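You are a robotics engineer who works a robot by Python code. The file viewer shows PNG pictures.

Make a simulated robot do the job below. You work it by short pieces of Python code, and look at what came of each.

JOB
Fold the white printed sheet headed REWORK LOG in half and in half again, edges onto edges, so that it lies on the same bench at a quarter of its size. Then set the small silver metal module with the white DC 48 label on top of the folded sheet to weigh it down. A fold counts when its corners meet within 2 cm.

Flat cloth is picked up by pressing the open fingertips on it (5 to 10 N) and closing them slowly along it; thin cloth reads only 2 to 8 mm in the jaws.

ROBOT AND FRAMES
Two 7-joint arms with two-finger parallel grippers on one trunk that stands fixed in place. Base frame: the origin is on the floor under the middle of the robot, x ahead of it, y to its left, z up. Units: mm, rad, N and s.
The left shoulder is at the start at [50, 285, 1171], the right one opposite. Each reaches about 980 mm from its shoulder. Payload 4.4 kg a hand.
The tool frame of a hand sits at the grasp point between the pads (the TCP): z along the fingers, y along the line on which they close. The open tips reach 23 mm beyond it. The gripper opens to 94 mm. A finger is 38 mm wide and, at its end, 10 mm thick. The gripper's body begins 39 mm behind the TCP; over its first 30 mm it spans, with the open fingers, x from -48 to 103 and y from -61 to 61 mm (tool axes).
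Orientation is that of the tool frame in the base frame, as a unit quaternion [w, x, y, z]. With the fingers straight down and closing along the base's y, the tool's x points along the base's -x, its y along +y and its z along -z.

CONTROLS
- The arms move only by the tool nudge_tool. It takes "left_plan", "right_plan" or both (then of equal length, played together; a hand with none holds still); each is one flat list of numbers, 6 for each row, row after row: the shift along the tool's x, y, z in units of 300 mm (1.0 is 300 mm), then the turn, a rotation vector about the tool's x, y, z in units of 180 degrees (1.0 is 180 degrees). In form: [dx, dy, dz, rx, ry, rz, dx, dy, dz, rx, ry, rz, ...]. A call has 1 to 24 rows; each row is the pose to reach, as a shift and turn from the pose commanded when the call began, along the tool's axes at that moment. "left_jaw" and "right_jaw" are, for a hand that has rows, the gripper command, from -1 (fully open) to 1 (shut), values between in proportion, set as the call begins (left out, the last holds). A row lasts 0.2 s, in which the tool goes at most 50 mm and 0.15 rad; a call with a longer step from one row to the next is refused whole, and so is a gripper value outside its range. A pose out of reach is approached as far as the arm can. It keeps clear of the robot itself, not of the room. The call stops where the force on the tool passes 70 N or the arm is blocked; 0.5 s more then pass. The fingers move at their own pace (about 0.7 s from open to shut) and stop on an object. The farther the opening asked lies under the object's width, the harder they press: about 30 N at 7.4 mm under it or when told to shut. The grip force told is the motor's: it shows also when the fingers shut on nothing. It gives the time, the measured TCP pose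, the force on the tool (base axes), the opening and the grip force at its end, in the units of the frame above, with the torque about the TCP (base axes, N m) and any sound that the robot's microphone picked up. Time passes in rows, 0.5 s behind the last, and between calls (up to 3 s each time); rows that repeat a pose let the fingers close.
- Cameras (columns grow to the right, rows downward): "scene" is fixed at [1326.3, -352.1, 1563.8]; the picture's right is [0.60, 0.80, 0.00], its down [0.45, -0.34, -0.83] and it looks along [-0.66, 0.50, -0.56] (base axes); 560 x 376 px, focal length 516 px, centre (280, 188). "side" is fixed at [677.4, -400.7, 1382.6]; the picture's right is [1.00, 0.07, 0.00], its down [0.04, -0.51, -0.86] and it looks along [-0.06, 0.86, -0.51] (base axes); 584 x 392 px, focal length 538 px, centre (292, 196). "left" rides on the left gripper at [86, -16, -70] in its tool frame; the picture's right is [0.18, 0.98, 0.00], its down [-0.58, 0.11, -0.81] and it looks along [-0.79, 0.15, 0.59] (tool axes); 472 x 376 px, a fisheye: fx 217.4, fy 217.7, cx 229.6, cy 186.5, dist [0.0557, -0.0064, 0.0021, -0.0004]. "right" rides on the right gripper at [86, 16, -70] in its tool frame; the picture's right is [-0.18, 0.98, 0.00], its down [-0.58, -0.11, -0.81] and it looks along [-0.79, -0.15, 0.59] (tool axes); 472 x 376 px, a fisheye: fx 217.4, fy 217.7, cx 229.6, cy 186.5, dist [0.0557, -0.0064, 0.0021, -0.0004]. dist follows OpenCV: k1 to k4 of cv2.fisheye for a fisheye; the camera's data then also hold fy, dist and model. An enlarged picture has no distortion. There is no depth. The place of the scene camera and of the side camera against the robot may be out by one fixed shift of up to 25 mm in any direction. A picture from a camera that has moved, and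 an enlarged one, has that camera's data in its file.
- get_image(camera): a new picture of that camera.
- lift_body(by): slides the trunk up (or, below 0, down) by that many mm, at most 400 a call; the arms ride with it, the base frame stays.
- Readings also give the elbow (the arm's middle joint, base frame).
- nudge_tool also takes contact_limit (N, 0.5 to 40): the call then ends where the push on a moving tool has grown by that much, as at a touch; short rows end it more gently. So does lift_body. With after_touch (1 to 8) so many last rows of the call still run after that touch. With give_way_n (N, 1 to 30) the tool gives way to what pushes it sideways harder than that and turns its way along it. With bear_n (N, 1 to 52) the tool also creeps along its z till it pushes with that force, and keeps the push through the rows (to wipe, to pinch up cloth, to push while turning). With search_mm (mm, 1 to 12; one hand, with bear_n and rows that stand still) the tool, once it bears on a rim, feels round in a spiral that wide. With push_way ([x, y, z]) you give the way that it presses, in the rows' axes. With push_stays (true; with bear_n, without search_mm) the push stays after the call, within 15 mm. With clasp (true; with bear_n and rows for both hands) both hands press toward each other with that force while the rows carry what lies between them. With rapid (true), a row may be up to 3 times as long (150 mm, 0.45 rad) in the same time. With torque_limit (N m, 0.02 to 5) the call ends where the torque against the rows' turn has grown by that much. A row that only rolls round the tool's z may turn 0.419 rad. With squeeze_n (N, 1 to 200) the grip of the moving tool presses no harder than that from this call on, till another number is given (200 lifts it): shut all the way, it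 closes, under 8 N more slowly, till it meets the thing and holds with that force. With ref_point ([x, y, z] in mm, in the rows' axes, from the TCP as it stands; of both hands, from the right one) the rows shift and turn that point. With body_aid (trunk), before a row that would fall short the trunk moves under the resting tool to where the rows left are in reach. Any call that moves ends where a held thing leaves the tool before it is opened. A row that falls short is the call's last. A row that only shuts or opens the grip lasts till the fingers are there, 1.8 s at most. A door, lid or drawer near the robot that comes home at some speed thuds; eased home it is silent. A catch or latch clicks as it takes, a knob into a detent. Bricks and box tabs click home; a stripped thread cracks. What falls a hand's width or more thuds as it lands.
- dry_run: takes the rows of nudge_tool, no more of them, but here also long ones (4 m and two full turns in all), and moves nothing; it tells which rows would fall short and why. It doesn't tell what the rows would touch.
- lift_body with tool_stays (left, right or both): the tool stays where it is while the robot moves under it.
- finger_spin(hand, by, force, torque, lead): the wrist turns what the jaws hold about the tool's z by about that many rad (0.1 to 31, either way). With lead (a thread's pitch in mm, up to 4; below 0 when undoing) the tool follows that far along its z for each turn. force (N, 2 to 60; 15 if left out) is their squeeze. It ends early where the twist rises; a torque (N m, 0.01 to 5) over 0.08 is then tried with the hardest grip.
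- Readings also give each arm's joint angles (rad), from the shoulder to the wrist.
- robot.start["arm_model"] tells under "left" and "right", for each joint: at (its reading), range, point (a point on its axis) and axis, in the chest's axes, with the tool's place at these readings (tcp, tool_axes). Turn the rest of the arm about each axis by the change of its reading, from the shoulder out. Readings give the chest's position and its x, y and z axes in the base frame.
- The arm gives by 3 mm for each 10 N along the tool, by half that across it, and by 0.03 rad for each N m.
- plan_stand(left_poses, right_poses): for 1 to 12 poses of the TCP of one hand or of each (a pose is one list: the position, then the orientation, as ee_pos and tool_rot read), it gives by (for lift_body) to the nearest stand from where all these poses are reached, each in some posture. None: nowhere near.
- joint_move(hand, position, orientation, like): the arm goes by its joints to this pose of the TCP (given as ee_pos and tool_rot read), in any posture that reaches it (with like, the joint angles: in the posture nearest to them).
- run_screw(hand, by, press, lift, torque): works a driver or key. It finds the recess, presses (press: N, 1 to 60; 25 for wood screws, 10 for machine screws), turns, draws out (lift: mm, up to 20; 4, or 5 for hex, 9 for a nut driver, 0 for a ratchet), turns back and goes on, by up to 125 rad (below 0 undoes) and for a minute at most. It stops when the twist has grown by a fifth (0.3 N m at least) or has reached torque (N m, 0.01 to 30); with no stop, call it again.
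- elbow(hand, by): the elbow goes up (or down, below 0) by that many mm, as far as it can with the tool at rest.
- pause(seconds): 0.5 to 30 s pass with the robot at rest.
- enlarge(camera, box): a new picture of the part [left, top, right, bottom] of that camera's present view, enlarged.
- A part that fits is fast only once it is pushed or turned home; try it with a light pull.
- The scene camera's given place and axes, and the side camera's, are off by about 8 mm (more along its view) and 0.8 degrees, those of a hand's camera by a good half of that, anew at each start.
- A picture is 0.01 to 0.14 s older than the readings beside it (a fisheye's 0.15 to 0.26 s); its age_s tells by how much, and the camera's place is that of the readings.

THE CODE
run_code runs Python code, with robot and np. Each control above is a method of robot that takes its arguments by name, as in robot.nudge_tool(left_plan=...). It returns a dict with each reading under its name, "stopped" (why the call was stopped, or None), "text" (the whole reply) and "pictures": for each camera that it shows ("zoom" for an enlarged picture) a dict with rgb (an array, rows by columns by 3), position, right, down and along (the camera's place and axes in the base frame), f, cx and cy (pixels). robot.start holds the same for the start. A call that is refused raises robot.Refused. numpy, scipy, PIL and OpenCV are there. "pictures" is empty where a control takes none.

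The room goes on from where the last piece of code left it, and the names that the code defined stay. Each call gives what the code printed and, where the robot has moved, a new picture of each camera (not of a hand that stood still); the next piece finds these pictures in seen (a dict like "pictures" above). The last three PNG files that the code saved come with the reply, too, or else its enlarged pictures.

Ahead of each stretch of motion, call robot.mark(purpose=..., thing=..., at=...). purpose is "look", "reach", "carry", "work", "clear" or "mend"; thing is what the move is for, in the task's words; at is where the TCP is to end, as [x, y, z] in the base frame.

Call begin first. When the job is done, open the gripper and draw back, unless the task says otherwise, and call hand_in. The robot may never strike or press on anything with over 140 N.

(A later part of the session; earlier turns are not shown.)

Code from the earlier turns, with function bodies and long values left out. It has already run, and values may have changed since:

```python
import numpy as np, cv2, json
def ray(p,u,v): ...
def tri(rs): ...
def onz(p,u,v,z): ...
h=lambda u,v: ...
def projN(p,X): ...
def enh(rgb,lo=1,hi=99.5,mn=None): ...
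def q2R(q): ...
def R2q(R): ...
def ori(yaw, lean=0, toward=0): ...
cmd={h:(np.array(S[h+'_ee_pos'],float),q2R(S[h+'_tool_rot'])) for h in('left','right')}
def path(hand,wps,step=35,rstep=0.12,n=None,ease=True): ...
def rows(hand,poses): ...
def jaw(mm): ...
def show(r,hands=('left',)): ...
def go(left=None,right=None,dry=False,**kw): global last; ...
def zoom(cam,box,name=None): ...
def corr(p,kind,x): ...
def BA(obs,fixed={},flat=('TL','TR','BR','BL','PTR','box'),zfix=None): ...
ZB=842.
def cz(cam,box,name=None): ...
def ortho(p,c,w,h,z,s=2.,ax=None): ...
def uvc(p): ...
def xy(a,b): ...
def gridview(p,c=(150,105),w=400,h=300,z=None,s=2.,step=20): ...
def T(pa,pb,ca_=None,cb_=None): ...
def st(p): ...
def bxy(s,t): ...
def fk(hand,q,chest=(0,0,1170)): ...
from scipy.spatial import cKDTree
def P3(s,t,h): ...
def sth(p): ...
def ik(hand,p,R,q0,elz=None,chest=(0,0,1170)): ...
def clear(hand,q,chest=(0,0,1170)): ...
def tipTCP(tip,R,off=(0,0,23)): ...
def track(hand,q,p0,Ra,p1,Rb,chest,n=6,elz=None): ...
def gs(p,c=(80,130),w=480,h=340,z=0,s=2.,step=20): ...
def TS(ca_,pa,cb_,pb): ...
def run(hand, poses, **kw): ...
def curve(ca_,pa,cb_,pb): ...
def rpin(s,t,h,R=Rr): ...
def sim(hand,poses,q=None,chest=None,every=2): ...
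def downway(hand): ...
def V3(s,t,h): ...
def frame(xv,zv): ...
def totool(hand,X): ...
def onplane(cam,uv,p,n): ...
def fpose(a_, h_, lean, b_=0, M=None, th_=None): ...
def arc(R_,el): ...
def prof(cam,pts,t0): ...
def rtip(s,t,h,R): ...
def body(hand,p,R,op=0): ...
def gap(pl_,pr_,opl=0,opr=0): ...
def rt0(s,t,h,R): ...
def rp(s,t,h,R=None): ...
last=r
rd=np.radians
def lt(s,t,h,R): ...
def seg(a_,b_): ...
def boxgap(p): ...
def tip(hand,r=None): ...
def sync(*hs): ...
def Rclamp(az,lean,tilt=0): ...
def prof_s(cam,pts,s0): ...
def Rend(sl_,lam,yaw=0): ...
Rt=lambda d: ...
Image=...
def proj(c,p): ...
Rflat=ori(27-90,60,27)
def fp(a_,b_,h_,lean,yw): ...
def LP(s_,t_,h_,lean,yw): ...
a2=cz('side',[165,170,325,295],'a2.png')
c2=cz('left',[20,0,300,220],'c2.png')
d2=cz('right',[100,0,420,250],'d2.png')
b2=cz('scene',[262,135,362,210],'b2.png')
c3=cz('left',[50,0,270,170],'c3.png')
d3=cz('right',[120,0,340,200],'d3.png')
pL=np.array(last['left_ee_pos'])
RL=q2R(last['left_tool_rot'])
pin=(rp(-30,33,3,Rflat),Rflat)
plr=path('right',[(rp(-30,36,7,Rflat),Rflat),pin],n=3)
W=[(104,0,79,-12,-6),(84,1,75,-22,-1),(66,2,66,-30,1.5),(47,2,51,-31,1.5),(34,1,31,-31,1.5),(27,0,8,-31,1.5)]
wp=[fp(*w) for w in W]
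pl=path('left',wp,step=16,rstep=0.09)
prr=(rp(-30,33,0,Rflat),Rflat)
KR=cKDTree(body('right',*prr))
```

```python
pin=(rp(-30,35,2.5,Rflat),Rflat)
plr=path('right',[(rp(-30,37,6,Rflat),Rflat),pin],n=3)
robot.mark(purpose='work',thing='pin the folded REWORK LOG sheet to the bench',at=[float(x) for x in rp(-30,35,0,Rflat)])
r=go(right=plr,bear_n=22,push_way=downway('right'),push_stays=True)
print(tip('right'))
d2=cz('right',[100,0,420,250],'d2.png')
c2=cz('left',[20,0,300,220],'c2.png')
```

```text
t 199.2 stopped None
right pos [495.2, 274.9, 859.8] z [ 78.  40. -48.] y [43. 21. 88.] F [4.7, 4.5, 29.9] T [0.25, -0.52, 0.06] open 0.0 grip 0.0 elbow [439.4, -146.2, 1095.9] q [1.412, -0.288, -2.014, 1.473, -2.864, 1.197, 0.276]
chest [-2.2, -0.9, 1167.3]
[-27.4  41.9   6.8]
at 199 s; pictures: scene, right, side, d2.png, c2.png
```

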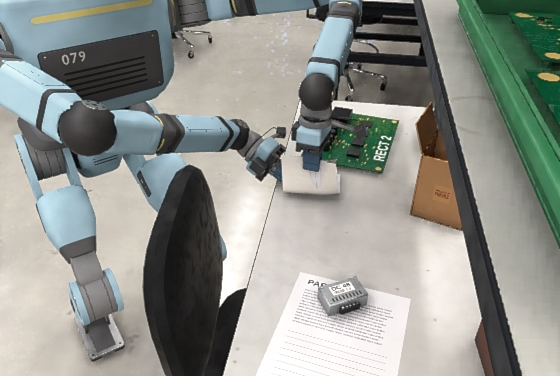

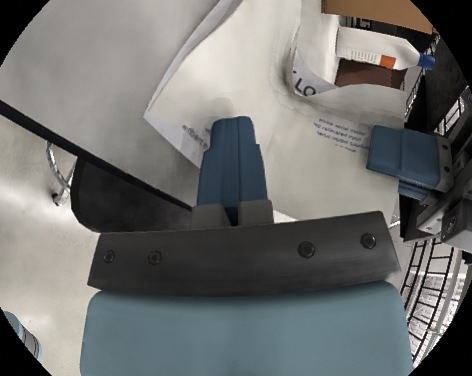

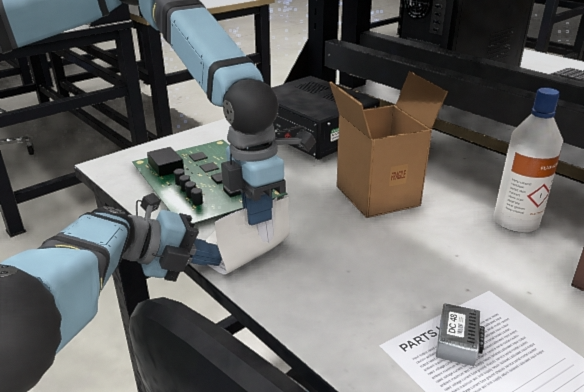

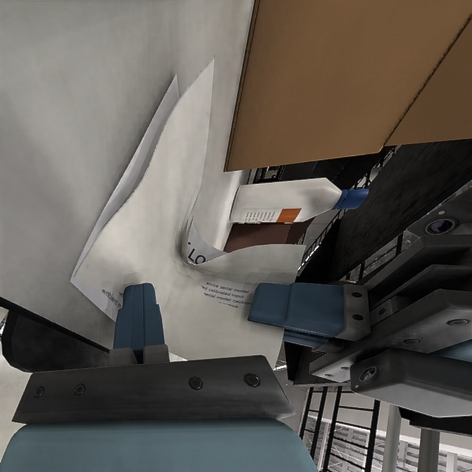

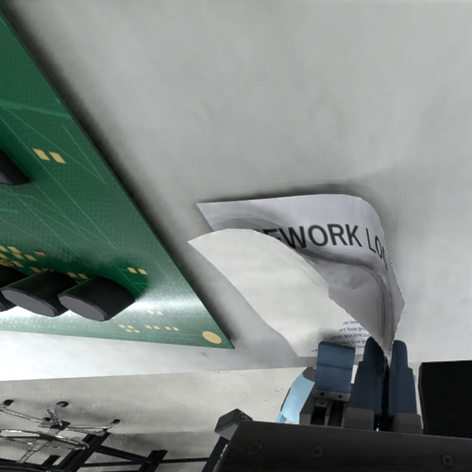

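```python
W=[(104,1,78,-12,-6),(84,3,74,-22,-1),(66,4,66,-30,1.5),(47,3,50,-31,1.5),(40,2,40,-31,1.5)]
wp=[fp(*w) for w in W]
pl=path('left',wp,step=16,rstep=0.09)
robot.mark(purpose='work',thing='second fold of the REWORK LOG sheet',at=[float(x) for x in fp(27,0,6,-31,1.5)[0]])
r=go(left=pl)
print(tip('left'),tip('right'),r['right_force'])
a2=cz('side',[165,170,325,295],'a2.png')
c2=cz('left',[90,0,400,240],'c2.png')
d2=cz('right',[100,0,420,250],'d2.png')
```

```text
t 201.7 stopped None
left pos [527.8, 342.9, 910.9] z [ 39. -38. -84.] y [ 61. -57.  55.] F [4.3, -8.1, 14.4] T [-1.08, -0.26, 0.27] open 4.7 grip 29.0 elbow [203.9, 678.1, 1176.3] q [1.695, 1.241, -2.047, 2.075, 1.367, -0.661, -1.431]
chest [-2.6, -1.4, 1166.9]
[-46.2  94.   49.7] [-28.1  41.8   8.2] [4.1, 6.7, 22.5]
at 202 s; pictures: scene, left, side, a2.png, c2.png, d2.png
```

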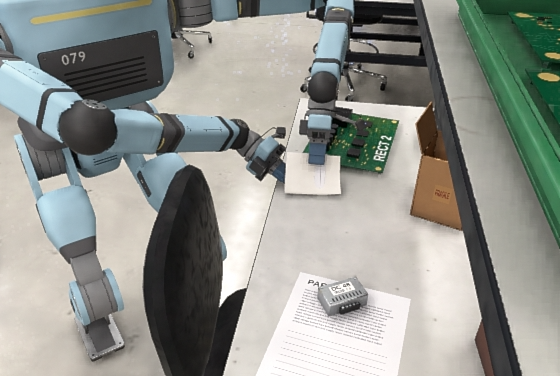

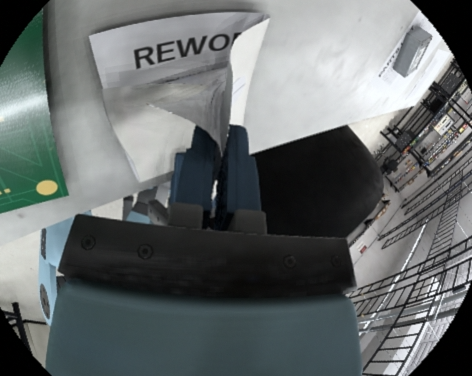

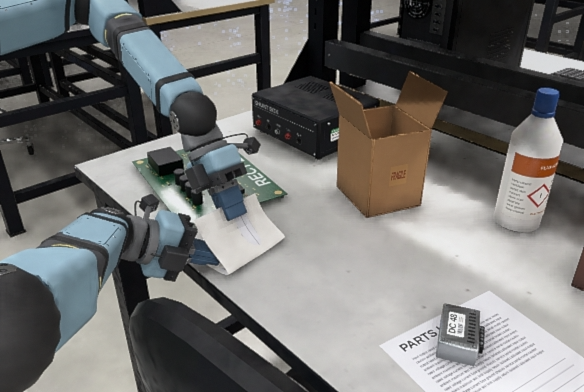

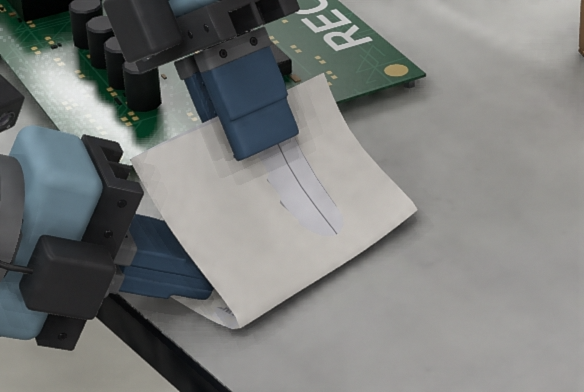

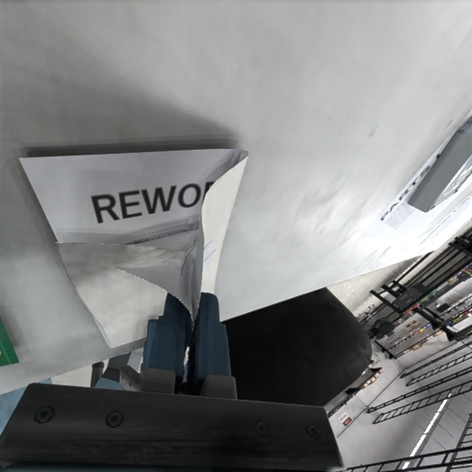

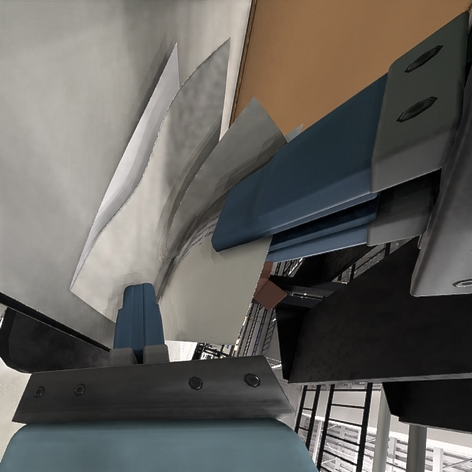

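```python
b2=cz('scene',[262,135,362,210],'b2.png')
c3=cz('left',[80,0,280,190],'c3.png')
d3=cz('right',[170,0,330,200],'d3.png')
pL=np.array(last['left_ee_pos']);RL=q2R(last['left_tool_rot'])
for nm,(A_,pa,B_,pb) in dict(A=(c2,(19,157),d2,(177,42)),B=(c2,(57,243),d2,(230,37)),C=(c2,(110,262),d2,(254,96)),D=(a2,(324,72),d2,(303,124)),spend=(c2,(110,348),d2,(70,289)),backcrease=(c2,(247,152),a2,(416,209))).items():
    q,e=TS(A_,pa,B_,pb);print(nm,q,e,RL.inv().apply(P3(*q)-pL).round(1))
print(sth(onz(a2,238,327,ZB+4)))
```

```text
A [-104.5  146.8    2.3] 0.8 [ 55.2 -73.   31. ]
B [-103.4  130.4   29.9] 1.1 [ 38.4 -57.5   8.4]
C [-88.2 129.1  43.3] 0.4 [ 36.5 -37.5   5.5]
D [-67.4 150.6  68.2] 0.7 [57.  -5.8 -3.8]
spend [-86.4  17.2  -1.5] 1.3 [-74.8 -64.2  43.2]
backcrease [  0.8 159.6   6.9] 0.2 [64.7 17.9 84.9]
[17.1 26.8  4. ]
at 202 s; pictures: b2.png, c3.png, d3.png
```

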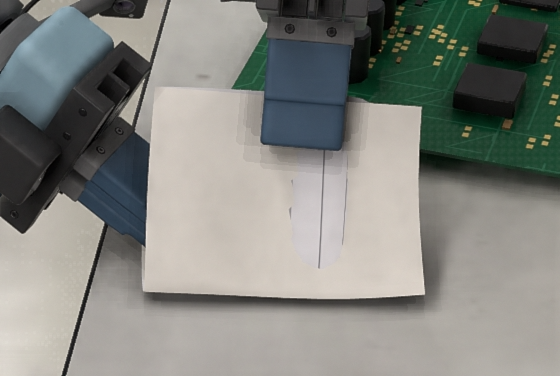

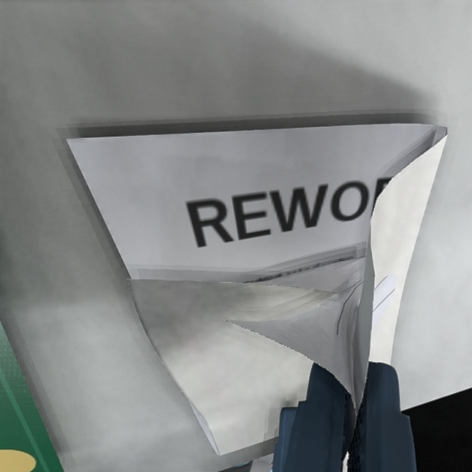

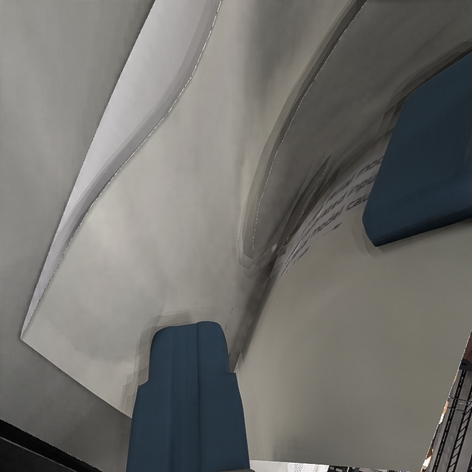

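```python
sync('right')
pr,Rr=cmd['right']
# rows are relative to the robot's own command, which lies about 7 mm lower and 4 mm nearer
back=V3(-0.31,-0.95,0)
wps=[(pr+np.array([0,0,8.])+back*1,Rr),(pr+np.array([0,0,11.])+back*14,Rr),(pr+np.array([0,0,13.])+back*36,Rr)]
plr=path('right',wps,step=9)
print(len(plr))
robot.mark(purpose='clear',thing='right finger out of the fold',at=[float(x) for x in wps[-1][0]])
r=go(right=plr)
sync('right')
print(tip('left'),tip('right'),r['left_force'],r['left_torque'],r['left_opening'])
a2=cz('side',[165,170,325,295],'a2.png')
c2=cz('left',[80,0,280,190],'c2.png')
d2=cz('right',[100,0,420,250],'d2.png')
```

```text
6
t 203.5 stopped None
right pos [462.9, 256.7, 864.9] z [ 77.  39. -50.] y [44. 22. 87.] F [0.9, 0.2, 0.6] T [-0.03, 0.02, -0.01] open 0.0 grip 0.0 elbow [446.3, -157.0, 1102.2] q [1.424, -0.262, -2.007, 1.595, -2.848, 1.283, 0.291]
chest [-0.3, -1.4, 1168.0]
[-49.3  97.1  42.2] [-37.5   5.9  11.5] [0.0, -0.8, 3.8] [-0.09, -0.12, -0.05] 2.5
at 204 s; pictures: scene, right, left, side, a2.png, c2.png, d2.png
```

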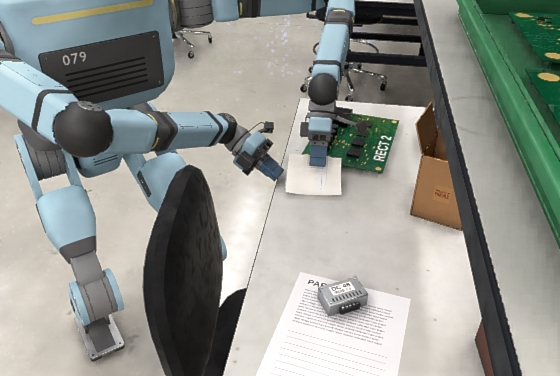

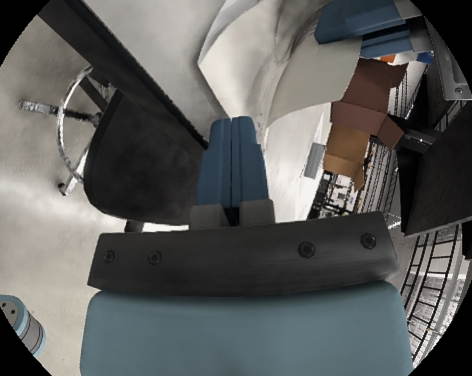

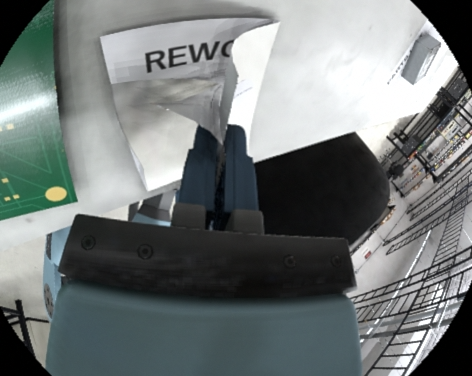

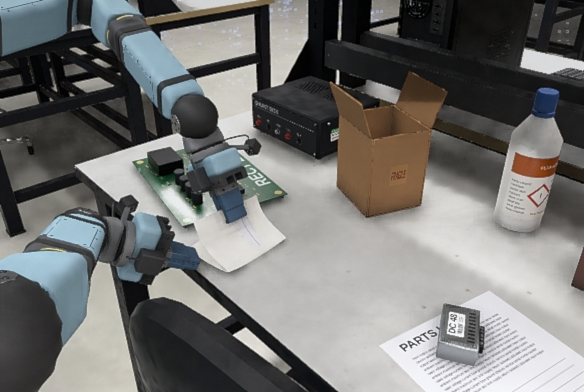

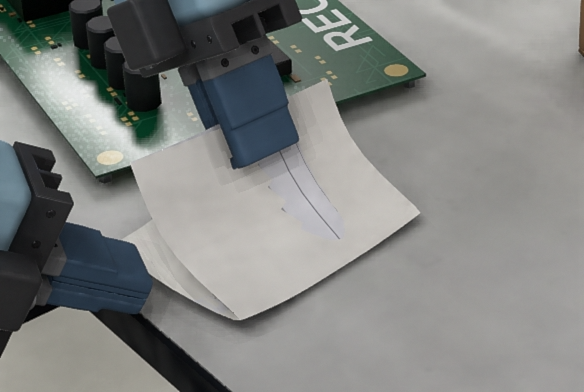

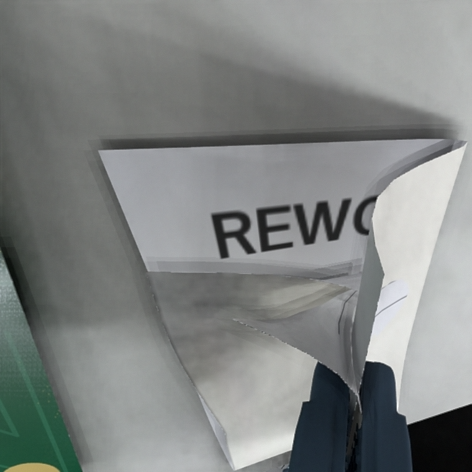

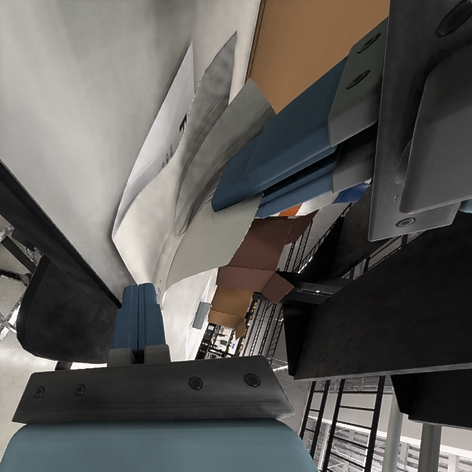

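```python
b2=cz('scene',[262,135,362,210],'b2.png')
pL=np.array(last['left_ee_pos']);RL=q2R(last['left_tool_rot'])
for nm,(A_,pa,B_,pb) in dict(A=(c2,(98,150),d2,(193,41)),B=(c2,(146,271),d2,(237,30)),C=(c2,(232,319),d2,(250,77)),D=(a2,(328,78),c2,(373,200)),spend=(c2,(233,470),d2,(112,236)),near=(a2,(132,160),d2,(227,263)),backcrease=(c2,(466,143),a2,(420,212)),frontcrease=(a2,(240,320),d2,(165,290))).items():
    q,e=TS(A_,pa,B_,pb);print(nm,q,e,RL.inv().apply(P3(*q)-pL).round(1))
print(sth(onz(a2,240,320,ZB+3)))
```

```text
A [-103.8  149.3    0.2] 0.2 [ 53.6 -67.2  31.5]
B [-103.4  136.4   27. ] 0.5 [ 40.7 -53.3   8.5]
C [-89.5 130.3  38.2] 0.8 [ 34.3 -35.7   6.2]
D [-72.  160.1  59.9] 3.0 [63.7 -8.9 -2.9]
spend [-88.1  19.5   2.8] 1.1 [-76.6 -55.3  35.4]
near [-71.9  26.1  60.7] 1.1 [-70.3 -11.3  -5.5]
backcrease [  1.6 161.3   4.3] 0.2 [62.8 25.2 82.8]
frontcrease [ 2.8 42.  -0. ] 7.1 [-56.5  21.5  85.3]
[12.1 31.5  3. ]
at 204 s; pictures: b2.png
```

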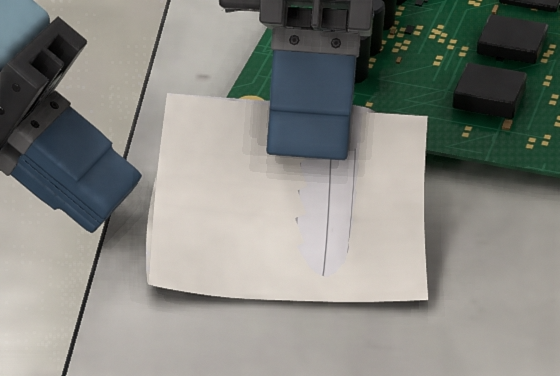

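```python
for nm,(A_,pa,B_,pb) in dict(D=(a2,(328,79),b2,(427,116)),near=(a2,(132,160),b2,(167,94)),fc=(a2,(240,320),b2,(150,284)),bc=(a2,(420,212),b2,(428,299))).items():
    q,e=TS(A_,pa,B_,pb);print(nm,q,e)
tgL=LP(-61,96,21,-31,5)
pll=path('left',[tgL],n=5)
wps=[(rp(-28,6,30,Rflat),Rflat),(rp(-6,34,36,Rflat),Rflat),(rp(-2,46,22,Rflat),Rflat),(rp(-2,46,3,Rflat),Rflat)]
plr=path('right',wps,step=16)
pll+= [pll[-1]]*(len(plr)-len(pll))
go(left=pll,right=plr,dry=True)
sim('right',plr,every=1)
print([gap(a,b) for a,b in zip(pll,plr)])
```

```text
D [-66.1 152.1  64. ] 0.4
near [-68.8  24.9  62.9] 1.0
fc [15.6 29.3  6.6] 0.2
bc [  2.4 161.    4.5] 0.4
every row is in reach
0 0.0 [1.44, -0.25, -2.0, 1.61, -2.84, 1.29, 0.28] [ 242. -321.  265.] [103, 36, 56, 180]
1 0.0 [1.46, -0.24, -1.98, 1.62, -2.82, 1.28, 0.27] [ 248. -323.  275.] [110, 39, 59, 183]
2 0.0 [1.47, -0.23, -1.97, 1.61, -2.8, 1.26, 0.25] [ 251. -324.  279.] [114, 37, 60, 185]
3 0.0 [1.48, -0.23, -1.96, 1.58, -2.79, 1.23, 0.23] [ 253. -325.  282.] [116, 32, 61, 186]
4 0.0 [1.48, -0.23, -1.96, 1.55, -2.79, 1.19, 0.22] [ 254. -325.  283.] [116, 27, 62, 188]
5 0.0 [1.47, -0.24, -1.97, 1.5, -2.8, 1.16, 0.22] [ 249. -323.  276.] [111, 17, 59, 190]
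6 0.0 [1.45, -0.24, -1.99, 1.48, -2.82, 1.15, 0.23] [ 246. -323.  267.] [106, 10, 53, 185]
7 0.0 [1.43, -0.25, -2.0, 1.47, -2.83, 1.15, 0.23] [ 244. -323.  262.] [103, 6, 49, 182]
[58, 55, 46, 32, 19, 9, 8, 9]
at 204 s; pictures: scene, side
```

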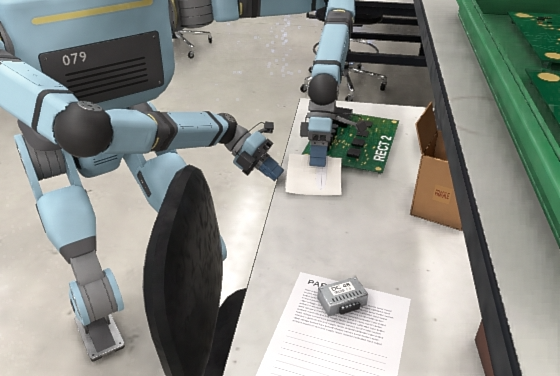

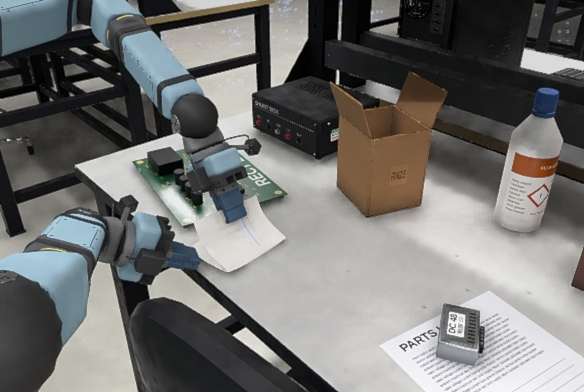

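```python
def near(pl_,pr_):
    A_=body('left',*pl_);B_=body('right',*pr_);d,i=cKDTree(A_).query(B_);j=int(np.argmin(d))
    return round(d[j]),sth(A_[i[j]]).round(),pl_[1].inv().apply(A_[i[j]]-pl_[0]).round(),pr_[1].inv().apply(B_[j]-pr_[0]).round()
for s_,t_ in [(-2,46),(-2,41),(-12,42),(-20,42),(6,42)]:
    for hl,ln in[(21,-31),(21,-25)]:
        print(s_,t_,hl,ln,near(LP(-61,96,hl,ln,5),(rp(s_,t_,0,Rflat),Rflat)))
q0=np.array(last['right_joint angles']);ch=last['chest position']
for s_,t_ in [(-2,42),(-12,42),(-20,42)]:
    for ez in (1105,1120,1135,1150):
        q,e=ik('right',rp(s_,t_,0,Rflat),Rflat,q0,ez,ch);print(s_,ez,round(e,1),q.round(2),round(fk('right',q,ch)[2][3][2]),clear('right',q,ch))
```

```text
-2 46 21 -31 (9, array([-120.,   43.,   78.]), array([-48., -25., -58.]), array([104.,  34., -55.]))
-2 46 21 -25 (10, array([-114.,   43.,   84.]), array([-48., -25., -58.]), array([104.,  34., -55.]))
-2 41 21 -31 (13, array([-120.,   43.,   78.]), array([-48., -25., -58.]), array([104.,  34., -55.]))
-2 41 21 -25 (14, array([-114.,   43.,   84.]), array([-48., -25., -58.]), array([104.,  34., -55.]))
-12 42 21 -31 (12, array([-120.,   43.,   78.]), array([-48., -25., -58.]), array([104.,  34., -55.]))
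-12 42 21 -25 (16, array([-114.,   43.,   84.]), array([-48., -25., -58.]), array([ 95.,  34., -55.]))
-20 42 21 -31 (15, array([-120.,   43.,   78.]), array([-48., -25., -58.]), array([ 95.,  34., -55.]))
-20 42 21 -25 (19, array([-114.,   43.,   84.]), array([-48., -25., -58.]), array([ 86.,  34., -55.]))
6 42 21 -31 (13, array([-106.,   44.,   74.]), array([-48., -15., -48.]), array([104.,  34., -55.]))
6 42 21 -25 (13, array([-109.,   44.,   75.]), array([-48., -25., -48.]), array([104.,  34., -55.]))
-2 1105 0.0 [ 1.4 -0.2 -2.   1.5 -2.8  1.1  0.2] 1105 {'upper': 104, 'fore': 6, 'hand': 45, 'cam': 178}
-2 1120 0.0 [ 1.5 -0.3 -2.   1.5 -2.8  1.1  0.3] 1120 {'upper': 107, 'fore': 10, 'hand': 45, 'cam': 178}
-2 1135 0.0 [ 1.5 -0.3 -2.1  1.5 -2.8  1.1  0.3] 1135 {'upper': 111, 'fore': 14, 'hand': 45, 'cam': 178}
-2 1150 0.0 [ 1.6 -0.3 -2.1  1.5 -2.8  1.1  0.4] 1150 {'upper': 117, 'fore': 19, 'hand': 45, 'cam': 178}
-12 1105 0.0 [ 1.4 -0.3 -2.   1.5 -2.8  1.2  0.2] 1105 {'upper': 100, 'fore': 11, 'hand': 53, 'cam': 184}
-12 1120 0.0 [ 1.5 -0.3 -2.   1.5 -2.8  1.1  0.3] 1120 {'upper': 104, 'fore': 15, 'hand': 53, 'cam': 184}
-12 1135 0.0 [ 1.5 -0.3 -2.1  1.5 -2.8  1.1  0.3] 1135 {'upper': 109, 'fore': 20, 'hand': 53, 'cam': 184}
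-12 1150 0.0 [ 1.6 -0.3 -2.1  1.5 -2.7  1.1  0.4] 1150 {'upper': 114, 'fore': 25, 'hand': 53, 'cam': 184}
-20 1105 0.0 [ 1.4 -0.3 -2.   1.5 -2.8  1.2  0.3] 1105 {'upper': 97, 'fore': 15, 'hand': 59, 'cam': 189}
-20 1120 0.0 [ 1.5 -0.3 -2.   1.5 -2.8  1.1  0.3] 1120 {'upper': 101, 'fore': 20, 'hand': 59, 'cam': 189}
-20 1135 0.0 [ 1.5 -0.3 -2.1  1.5 -2.8  1.1  0.3] 1135 {'upper': 106, 'fore': 24, 'hand': 59, 'cam': 189}
-20 1150 0.0 [ 1.6 -0.3 -2.1  1.5 -2.7  1.1  0.4] 1150 {'upper': 112, 'fore': 29, 'hand': 59, 'cam': 189}
at 204 s; pictures: none, as the robot has not moved
```

```python
pll=path('left',[LP(-60,101,37,-31,-2),LP(-73,102,20,-31,-5)],n=9)
wps=[(rp(-36,3,30,Rflat),Rflat),(rp(-26,16,42,Rflat),Rflat),(rp(-22,39,26,Rflat),Rflat)]
plr=path('right',wps,n=9)
print([gap(a,b) for a,b in zip(pll,plr)])
robot.mark(purpose='work',thing='second fold of the REWORK LOG sheet',at=[float(x) for x in pll[-1][0]])
r=go(left=pll,right=plr)
print(tip('left'),tip('right'))
a2=cz('side',[165,180,305,290],'a2.png')
c2=cz('left',[90,0,300,200],'c2.png')
d2=cz('right',[100,0,420,250],'d2.png')
b2=cz('scene',[262,135,362,210])
```

```text
[60, 59, 60, 60, 55, 50, 43, 35, 31]
t 205.7 stopped None
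left pos [515.7, 364.9, 886.8] z [ 35. -40. -85.] y [ 54. -65.  53.] F [1.6, -2.9, 11.1] T [-0.28, -0.22, -0.01] open 2.7 grip 22.5 elbow [186.6, 683.9, 1176.8] q [1.731, 1.278, -2.128, 2.059, 1.47, -0.639, -1.679]
right pos [501.8, 272.9, 888.9] z [ 78.  39. -50.] y [44. 23. 87.] F [0.0, 0.3, 0.9] T [0.0, 0.03, -0.04] open 0.0 grip 0.1 elbow [444.0, -155.2, 1110.5] q [1.463, -0.265, -1.957, 1.51, -2.791, 1.204, 0.216]
chest [-1.3, -0.4, 1163.5]
[-70.7  99.9  25.3] [-21.4  44.9  35.5]
at 206 s; pictures: scene, right, left, side, a2.png, c2.png, d2.png
```

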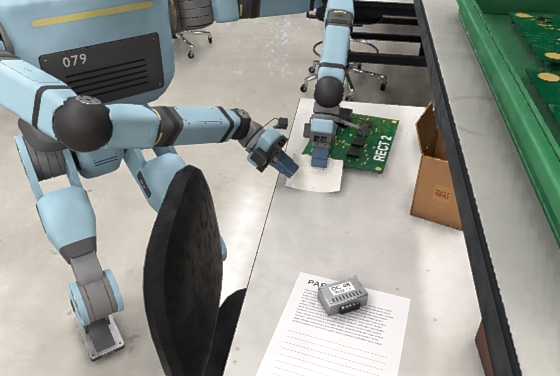

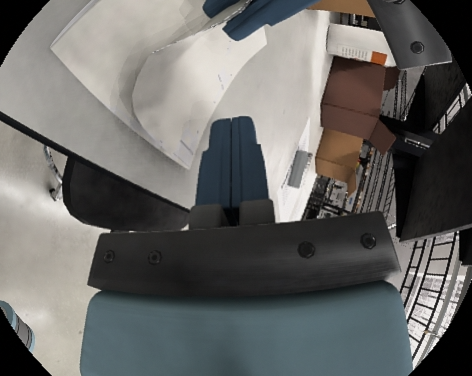

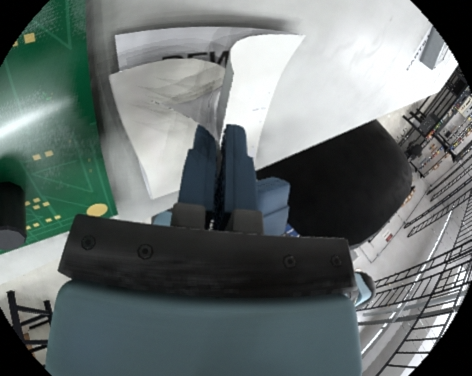

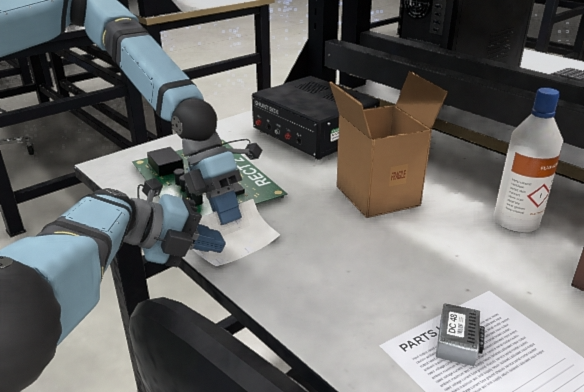

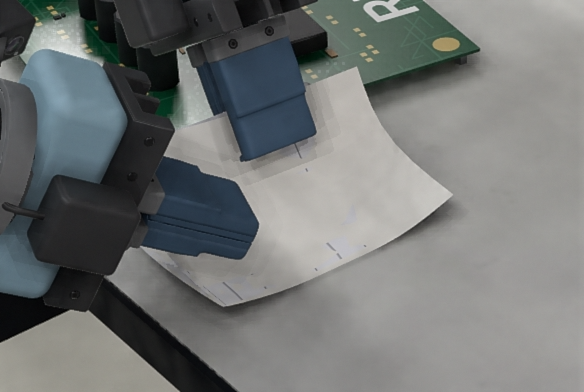

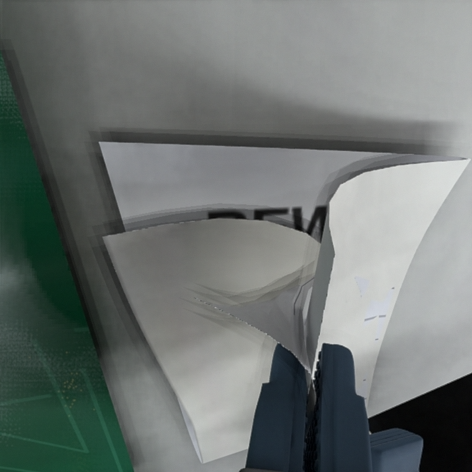

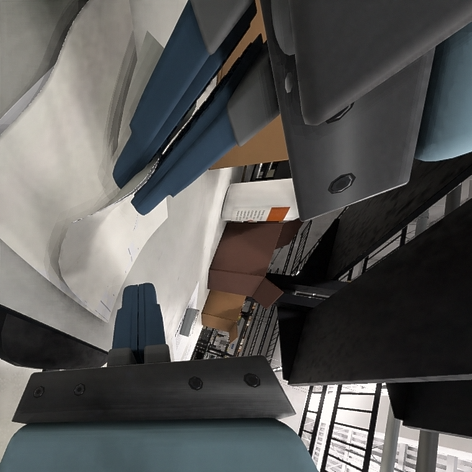

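```python
d3=cz('right',[30,0,290,200],'d3.png')
Image.fromarray(b2['rgb']).save('b2.png')
pL=np.array(last['left_ee_pos']);RL=q2R(last['left_tool_rot'])
for nm,(A_,pa,B_,pb) in dict(D=(a2,(358,67),c2,(331,200)),backcrease=(c2,(470,159),a2,(452,195)),frontcrease=(a2,(224,306),d2,(107,322))).items():
    q,e=TS(A_,pa,B_,pb);print(nm,q,e,RL.inv().apply(P3(*q)-pL).round(1))
print('A',sth(onz(c2,98,141,ZB+1)),'spend',sth(onz(c2,202,463,ZB+2)))
for h_ in (10,20,30): print('B',sth(onz(c2,103,237,ZB+h_)),'C',sth(onz(c2,186,297,ZB+h_)))
```

```text
D [-84.8 163.2  44.5] 3.6 [62.  -6.8 -3.2]
backcrease [ -6.6 156.2   9. ] 1.0 [61.7 41.  68.5]
frontcrease [-14.5  26.1   3.2] 0.6 [-68.8  41.5  74.4]
A [-111.8  163.1    1. ] spend [-115.1   37.2    2. ]
B [-118.1  149.5   10. ] C [-104.1  131.7   10. ]
B [-118.4  154.1   20. ] C [-106.   138.3   20. ]
B [-118.7  158.7   30. ] C [-107.8  144.8   30. ]
at 206 s; pictures: d3.png, b2.png
```

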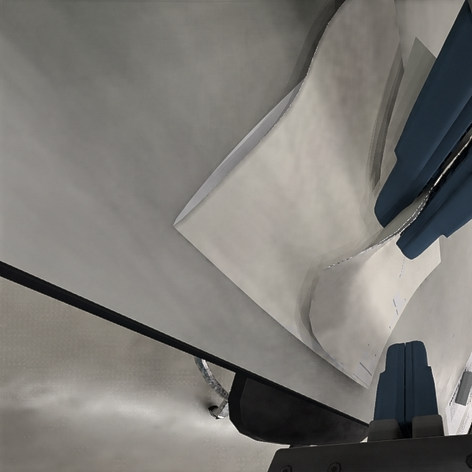

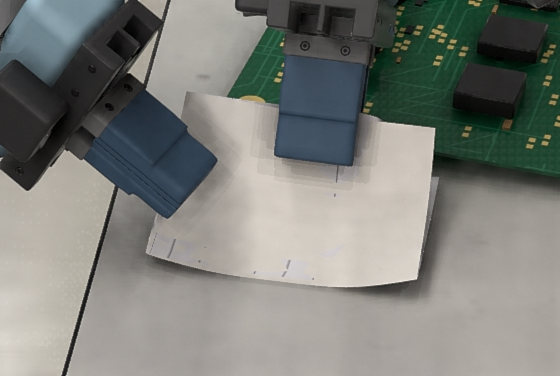

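```python
plr=path('right',[(rp(-26,42,3,Rflat),Rflat)],n=4)
sim('right',plr,every=3)
robot.mark(purpose='work',thing='press the second crease of the REWORK LOG sheet',at=[float(x) for x in rp(-26,42,0,Rflat)])
r=go(right=plr)
r=go(right=[cmd['right']]*3,bear_n=20,push_way=downway('right'),push_stays=True)
print(tip('left'),tip('right'),r['left_force'], clear('right',np.array(r['right_joint angles']),r['chest position']))
a2=cz('side',[165,180,305,290],'a2.png')
c2=cz('left',[90,0,320,220],'c2.png')
d2=cz('right',[60,0,340,230],'d2.png')
```

```text
0 0.0 [1.46, -0.26, -1.96, 1.51, -2.8, 1.2, 0.22] [ 238. -318.  269.] [102, 24, 69, 197]
3 0.0 [1.43, -0.28, -1.98, 1.47, -2.82, 1.18, 0.23] [ 231. -317.  256.] [94, 17, 64, 194]
t 206.8 stopped None
right pos [502.4, 277.6, 866.4] z [ 77.  39. -51.] y [46. 22. 86.] F [-0.4, 0.8, -0.1] T [0.02, -0.01, 0.01] open 0.0 grip 0.0 elbow [441.8, -150.4, 1099.6] q [1.431, -0.283, -1.988, 1.47, -2.806, 1.18, 0.237]
chest [-0.7, -1.3, 1164.9]
t 207.7 stopped None
right pos [500.8, 277.4, 862.0] z [ 77.  40. -49.] y [45. 21. 87.] F [0.8, -1.3, 17.8] T [0.36, -0.11, -0.05] open 0.0 grip 0.1 elbow [440.7, -148.9, 1096.5] q [1.419, -0.284, -1.995, 1.463, -2.833, 1.178, 0.255]
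chest [-1.8, -1.8, 1164.7]
[-69.5  98.5  26.3] [-25.4  47.5   8.7] [1.3, -1.9, 9.7] {'upper': 94, 'fore': 16, 'hand': 62, 'cam': 192}
at 208 s; pictures: scene, right, side, a2.png, c2.png, d2.png
```

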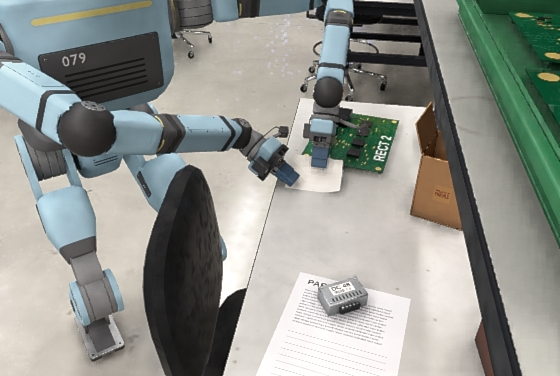

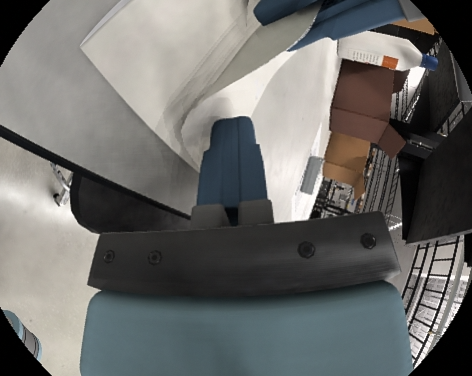

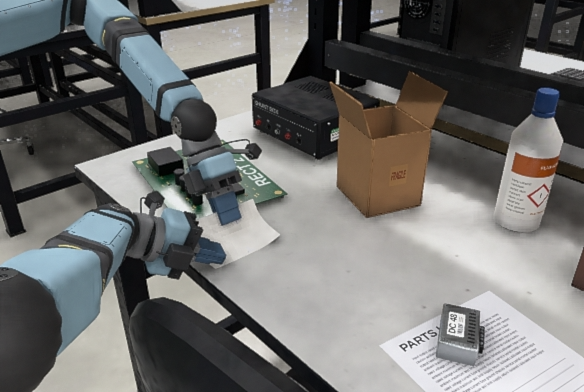

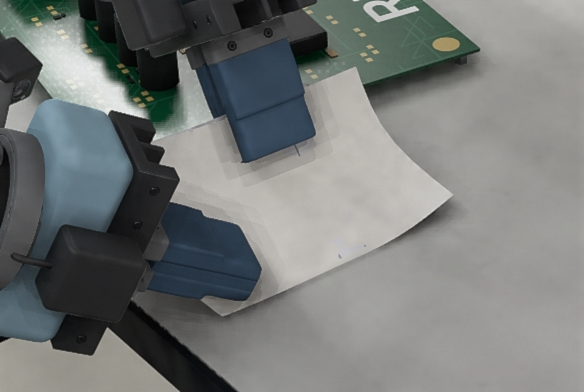

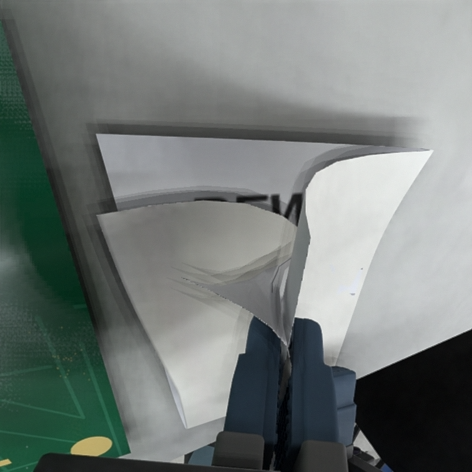

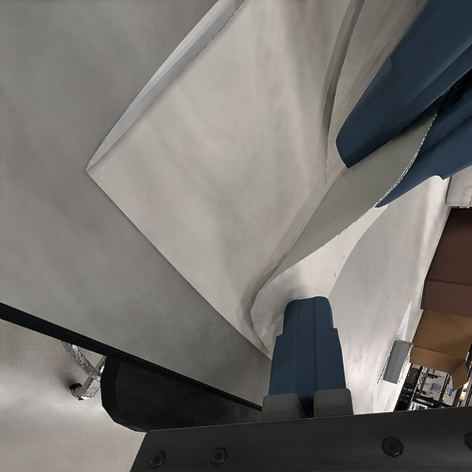

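```python
p0,R_=cmd['left']
w0=(p0+np.array([0,0,3.]),R_)
w1=(p0+np.array([0,0,3.])+R_.apply([0,0,-34]),R_)
w2=LP(-78,106,80,-16,-5)
w3=LP(-30,108,78,0,-4)
pll=[w0]*3+path('left',[w1,w2,w3],step=20,rstep=0.1)
prr=(np.array(last['right_ee_pos']),q2R(last['right_tool_rot']))
print(len(pll),[gap(a,prr,16,0) for a in pll])
go(left=pll,dry=True)
robot.mark(purpose='clear',thing='let go of the folded REWORK LOG sheet',at=[float(x) for x in w3[0]])
r=go(left=pll,left_jaw=jaw(16))
print(tip('left'),tip('right'),r['right_force'])
a2=cz('side',[165,180,305,290],'a2.png')
c2=cz('left',[90,0,340,220],'c2.png')
d2=cz('right',[60,0,340,230],'d2.png')
```

```text
12 [28, 28, 28, 28, 35, 44, 53, 53, 53, 55, 56, 58]
every row is in reach
t 211.2 stopped None
left pos [557.0, 330.9, 942.4] z [   1.    0. -100.] y [ 66. -75.   0.] F [-0.2, -0.3, -0.8] T [-0.05, 0.01, -0.01] open 15.5 grip 0.2 elbow [302.5, 617.1, 1230.2] q [1.862, 0.942, -2.094, 1.89, 1.641, -1.246, -1.531]
chest [-1.0, -0.9, 1164.5]
[-29.5 106.2  77.4] [-25.8  48.    8.4] [0.3, -3.2, 19.3]
at 211 s; pictures: scene, left, side, a2.png, c2.png, d2.png
```

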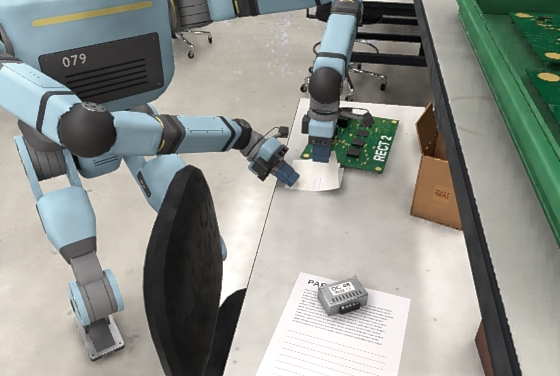

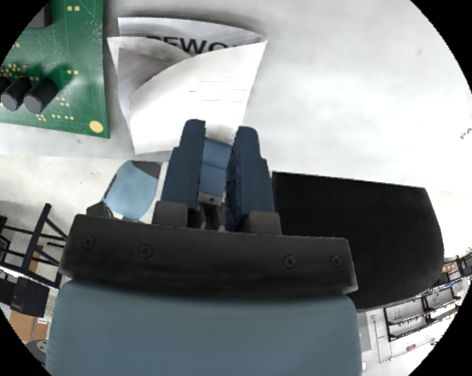

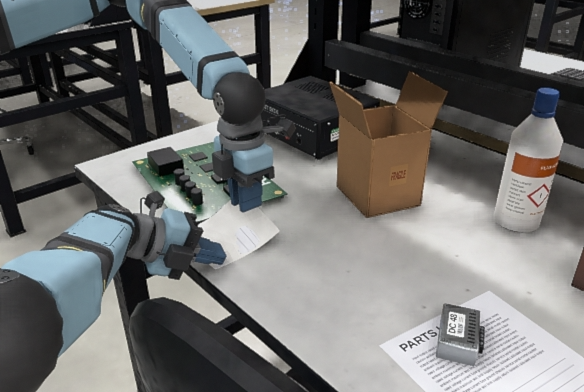

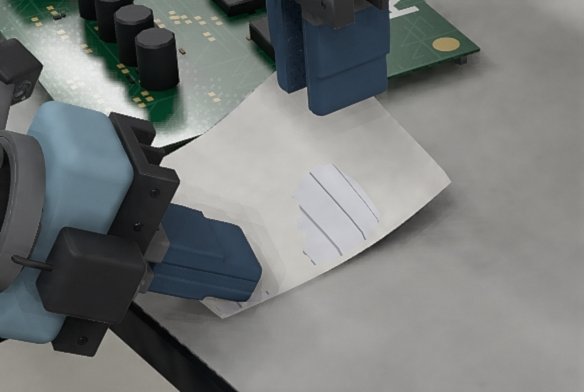

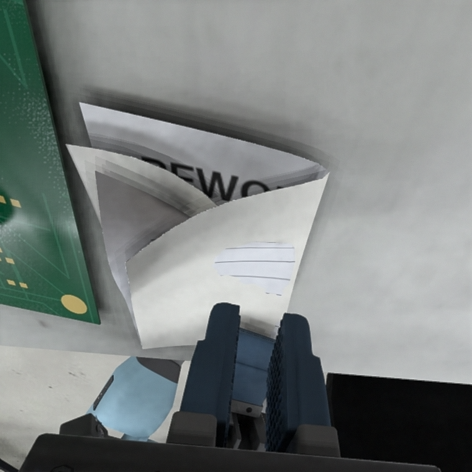

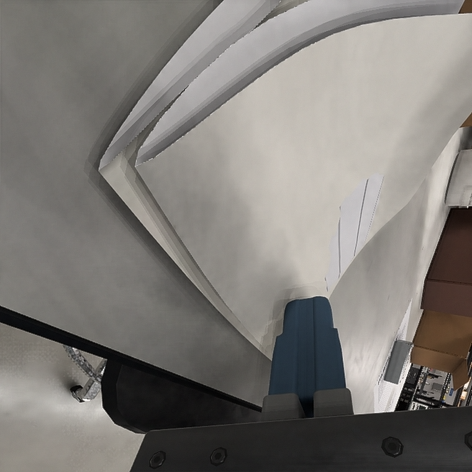

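```python
b2=cz('scene',[285,140,365,200],'b2.png')
d3=cz('right',[120,0,380,150],'d3.png')
a3=cz('side',[205,190,290,250],'a3.png')
```

```text
at 211 s; pictures: b2.png, d3.png, a3.png
```

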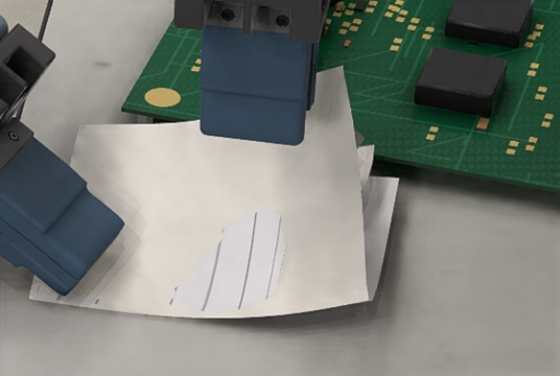

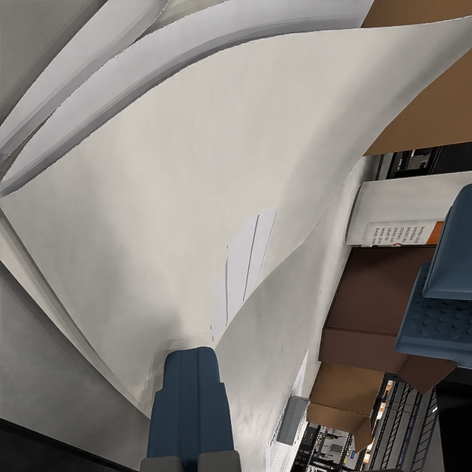

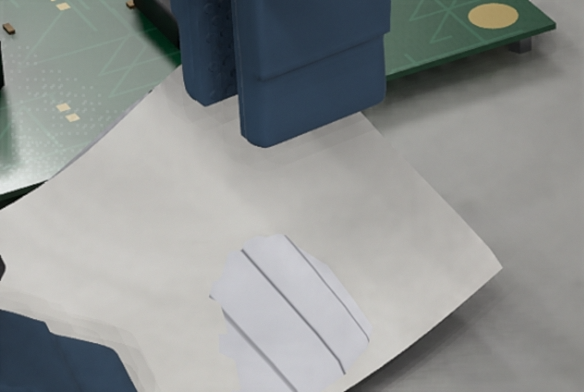

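```python
for nm,(A_,pa,B_,pb) in dict(A=(c2,(79,102),b2,(398,177)),B=(c2,(66,144),b2,(374,145)),C=(c2,(95,171),b2,(345,122)),D=(c2,(127,262),b2,(342,66)),near=(d2,(134,165),b2,(79,126)),bc=(c2,(329,172),b2,(368,301)),bc2=(c2,(329,172),a3,(502,268)),fc=(a2,(223,319),b2,(29,299))).items():
    q,e=TS(A_,pa,B_,pb);print(nm,q,e)
print('spend',sth(onz(d2,99,169,ZB+2)))
print('crease');curve(a2,[(260,303),(300,286),(340,264),(380,239),(420,208),(451,183)],b2,[(29,299),(100,308),(170,315),(240,318),(300,313),(368,301)])
print('top back edge');curve(c2,[(127,262),(160,238),(200,212),(240,198),(290,186),(329,172)],b2,[(342,66),(352,120),(360,180),(364,240),(368,301)])
print('top open edge');curve(d3,[(2,193),(60,145),(120,105),(190,62),(260,38),(360,28),(470,17)],b2,[(79,126),(140,125),(200,120),(260,105),(315,72),(342,66)])
```

```text
A [-110.1  160.2    7.6] 0.2
B [-115.3  149.    18.8] 0.2
C [-101.3  141.2   34.5] 4.6
D [-77.7 134.6  76.8] 0.3
near [-116.5   28.3   15. ] 0.6
bc [ -4.1 153.5  18.1] 0.2
bc2 [ -4.4 153.2  18.9] 0.3
fc [-11.8  22.6  -1.3] 0.1
spend [-116.5   29.8    2. ]
crease
(260, 303) [-7.8 40.6  0.9] 0.0
(300, 286) [-1.8 59.2  4.6] 0.0
(340, 264) [-5.9 85.3  2. ] 0.0
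(380, 239) [ -7.9 110.8   3.1] 0.0
(420, 208) [ -8.1 136.    9.4] 0.1
(451, 183) [ -5.5 153.7  17.3] 0.2
top back edge
(127, 262) [-77.7 134.6  76.8] 0.3
(160, 238) [-68.4 138.7  66.5] 0.1
(200, 212) [-56.1 143.4  52.1] 0.0
(240, 198) [-41.6 146.8  42.7] 0.1
(290, 186) [-21.7 150.1  32.5] 0.0
(329, 172) [ -4.3 153.5  19. ] 0.0
top open edge
(2, 193) [-116.4   30.1   15. ] 0.1
(60, 145) [-115.    41.7   17.3] 0.0
(120, 105) [-112.7   53.9   20.1] 0.0
(190, 62) [-109.8   68.8   24.9] 0.1
(260, 38) [-105.2   83.4   31.5] 0.1
(360, 28) [-96.  102.7  44.6] 0.0
(470, 17) [-86.9 119.3  63.2] 0.1
at 211 s; pictures: none, as the robot has not moved
```

```python
Rs_=ori(-137,5,43)
def sp(s_,t_,h_): return tipTCP(P3(s_,t_,h_),Rs_,(-17,0,23))
prr=(np.array(last['right_ee_pos']),q2R(last['right_tool_rot']))
pl=path('left',[(sp(-15,84,30),Rs_),(sp(-14,84,4),Rs_)],step=18)
print([gap(a,prr) for a in pl])
robot.mark(purpose='work',thing='run along the second crease of the REWORK LOG sheet',at=[float(x) for x in sp(-11,148,1)])
r=go(left=pl,left_jaw=1.0)
p0,R_=cmd['left']
st_=[(p0,R_)]*2+path('left',[(sp(-11,147,4),Rs_)],step=9)
r=go(left=st_,bear_n=6,push_way=downway('left'))
print(tip('left'),tip('right'),r['right_force'])
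a2=cz('side',[165,180,305,290],'a2.png')
c2=cz('left',[60,0,340,260],'c2.png')
d2=cz('right',[60,0,340,230],'d2.png')
```

```text
[55, 41, 27, 19, 19, 18]
t 212.9 stopped None
left pos [562.3, 312.2, 870.3] z [   7.    6. -100.] y [ 68. -73.   0.] F [0.4, 1.5, 1.9] T [0.06, 0.02, 0.01] open 0.1 grip 0.8 elbow [333.5, 589.1, 1203.5] q [1.744, 0.857, -2.138, 1.864, 1.456, -1.136, -1.372]
chest [-1.4, 0.0, 1166.0]
t 215.6 stopped None
left pos [608.6, 354.0, 867.1] z [   7.    6. -100.] y [ 68. -73.   0.] F [-2.8, -3.9, 5.6] T [-0.11, 0.24, 0.03] open 0.1 grip 0.1 elbow [333.5, 594.5, 1193.2] q [1.714, 0.866, -2.112, 1.705, 1.517, -1.129, -1.548]
chest [-1.7, -0.4, 1165.9]
[ -9.4 160.8   2.2] [-25.7  48.1   8.7] [3.4, 0.9, 19.6]
at 216 s; pictures: scene, left, side, a2.png, c2.png, d2.png
```

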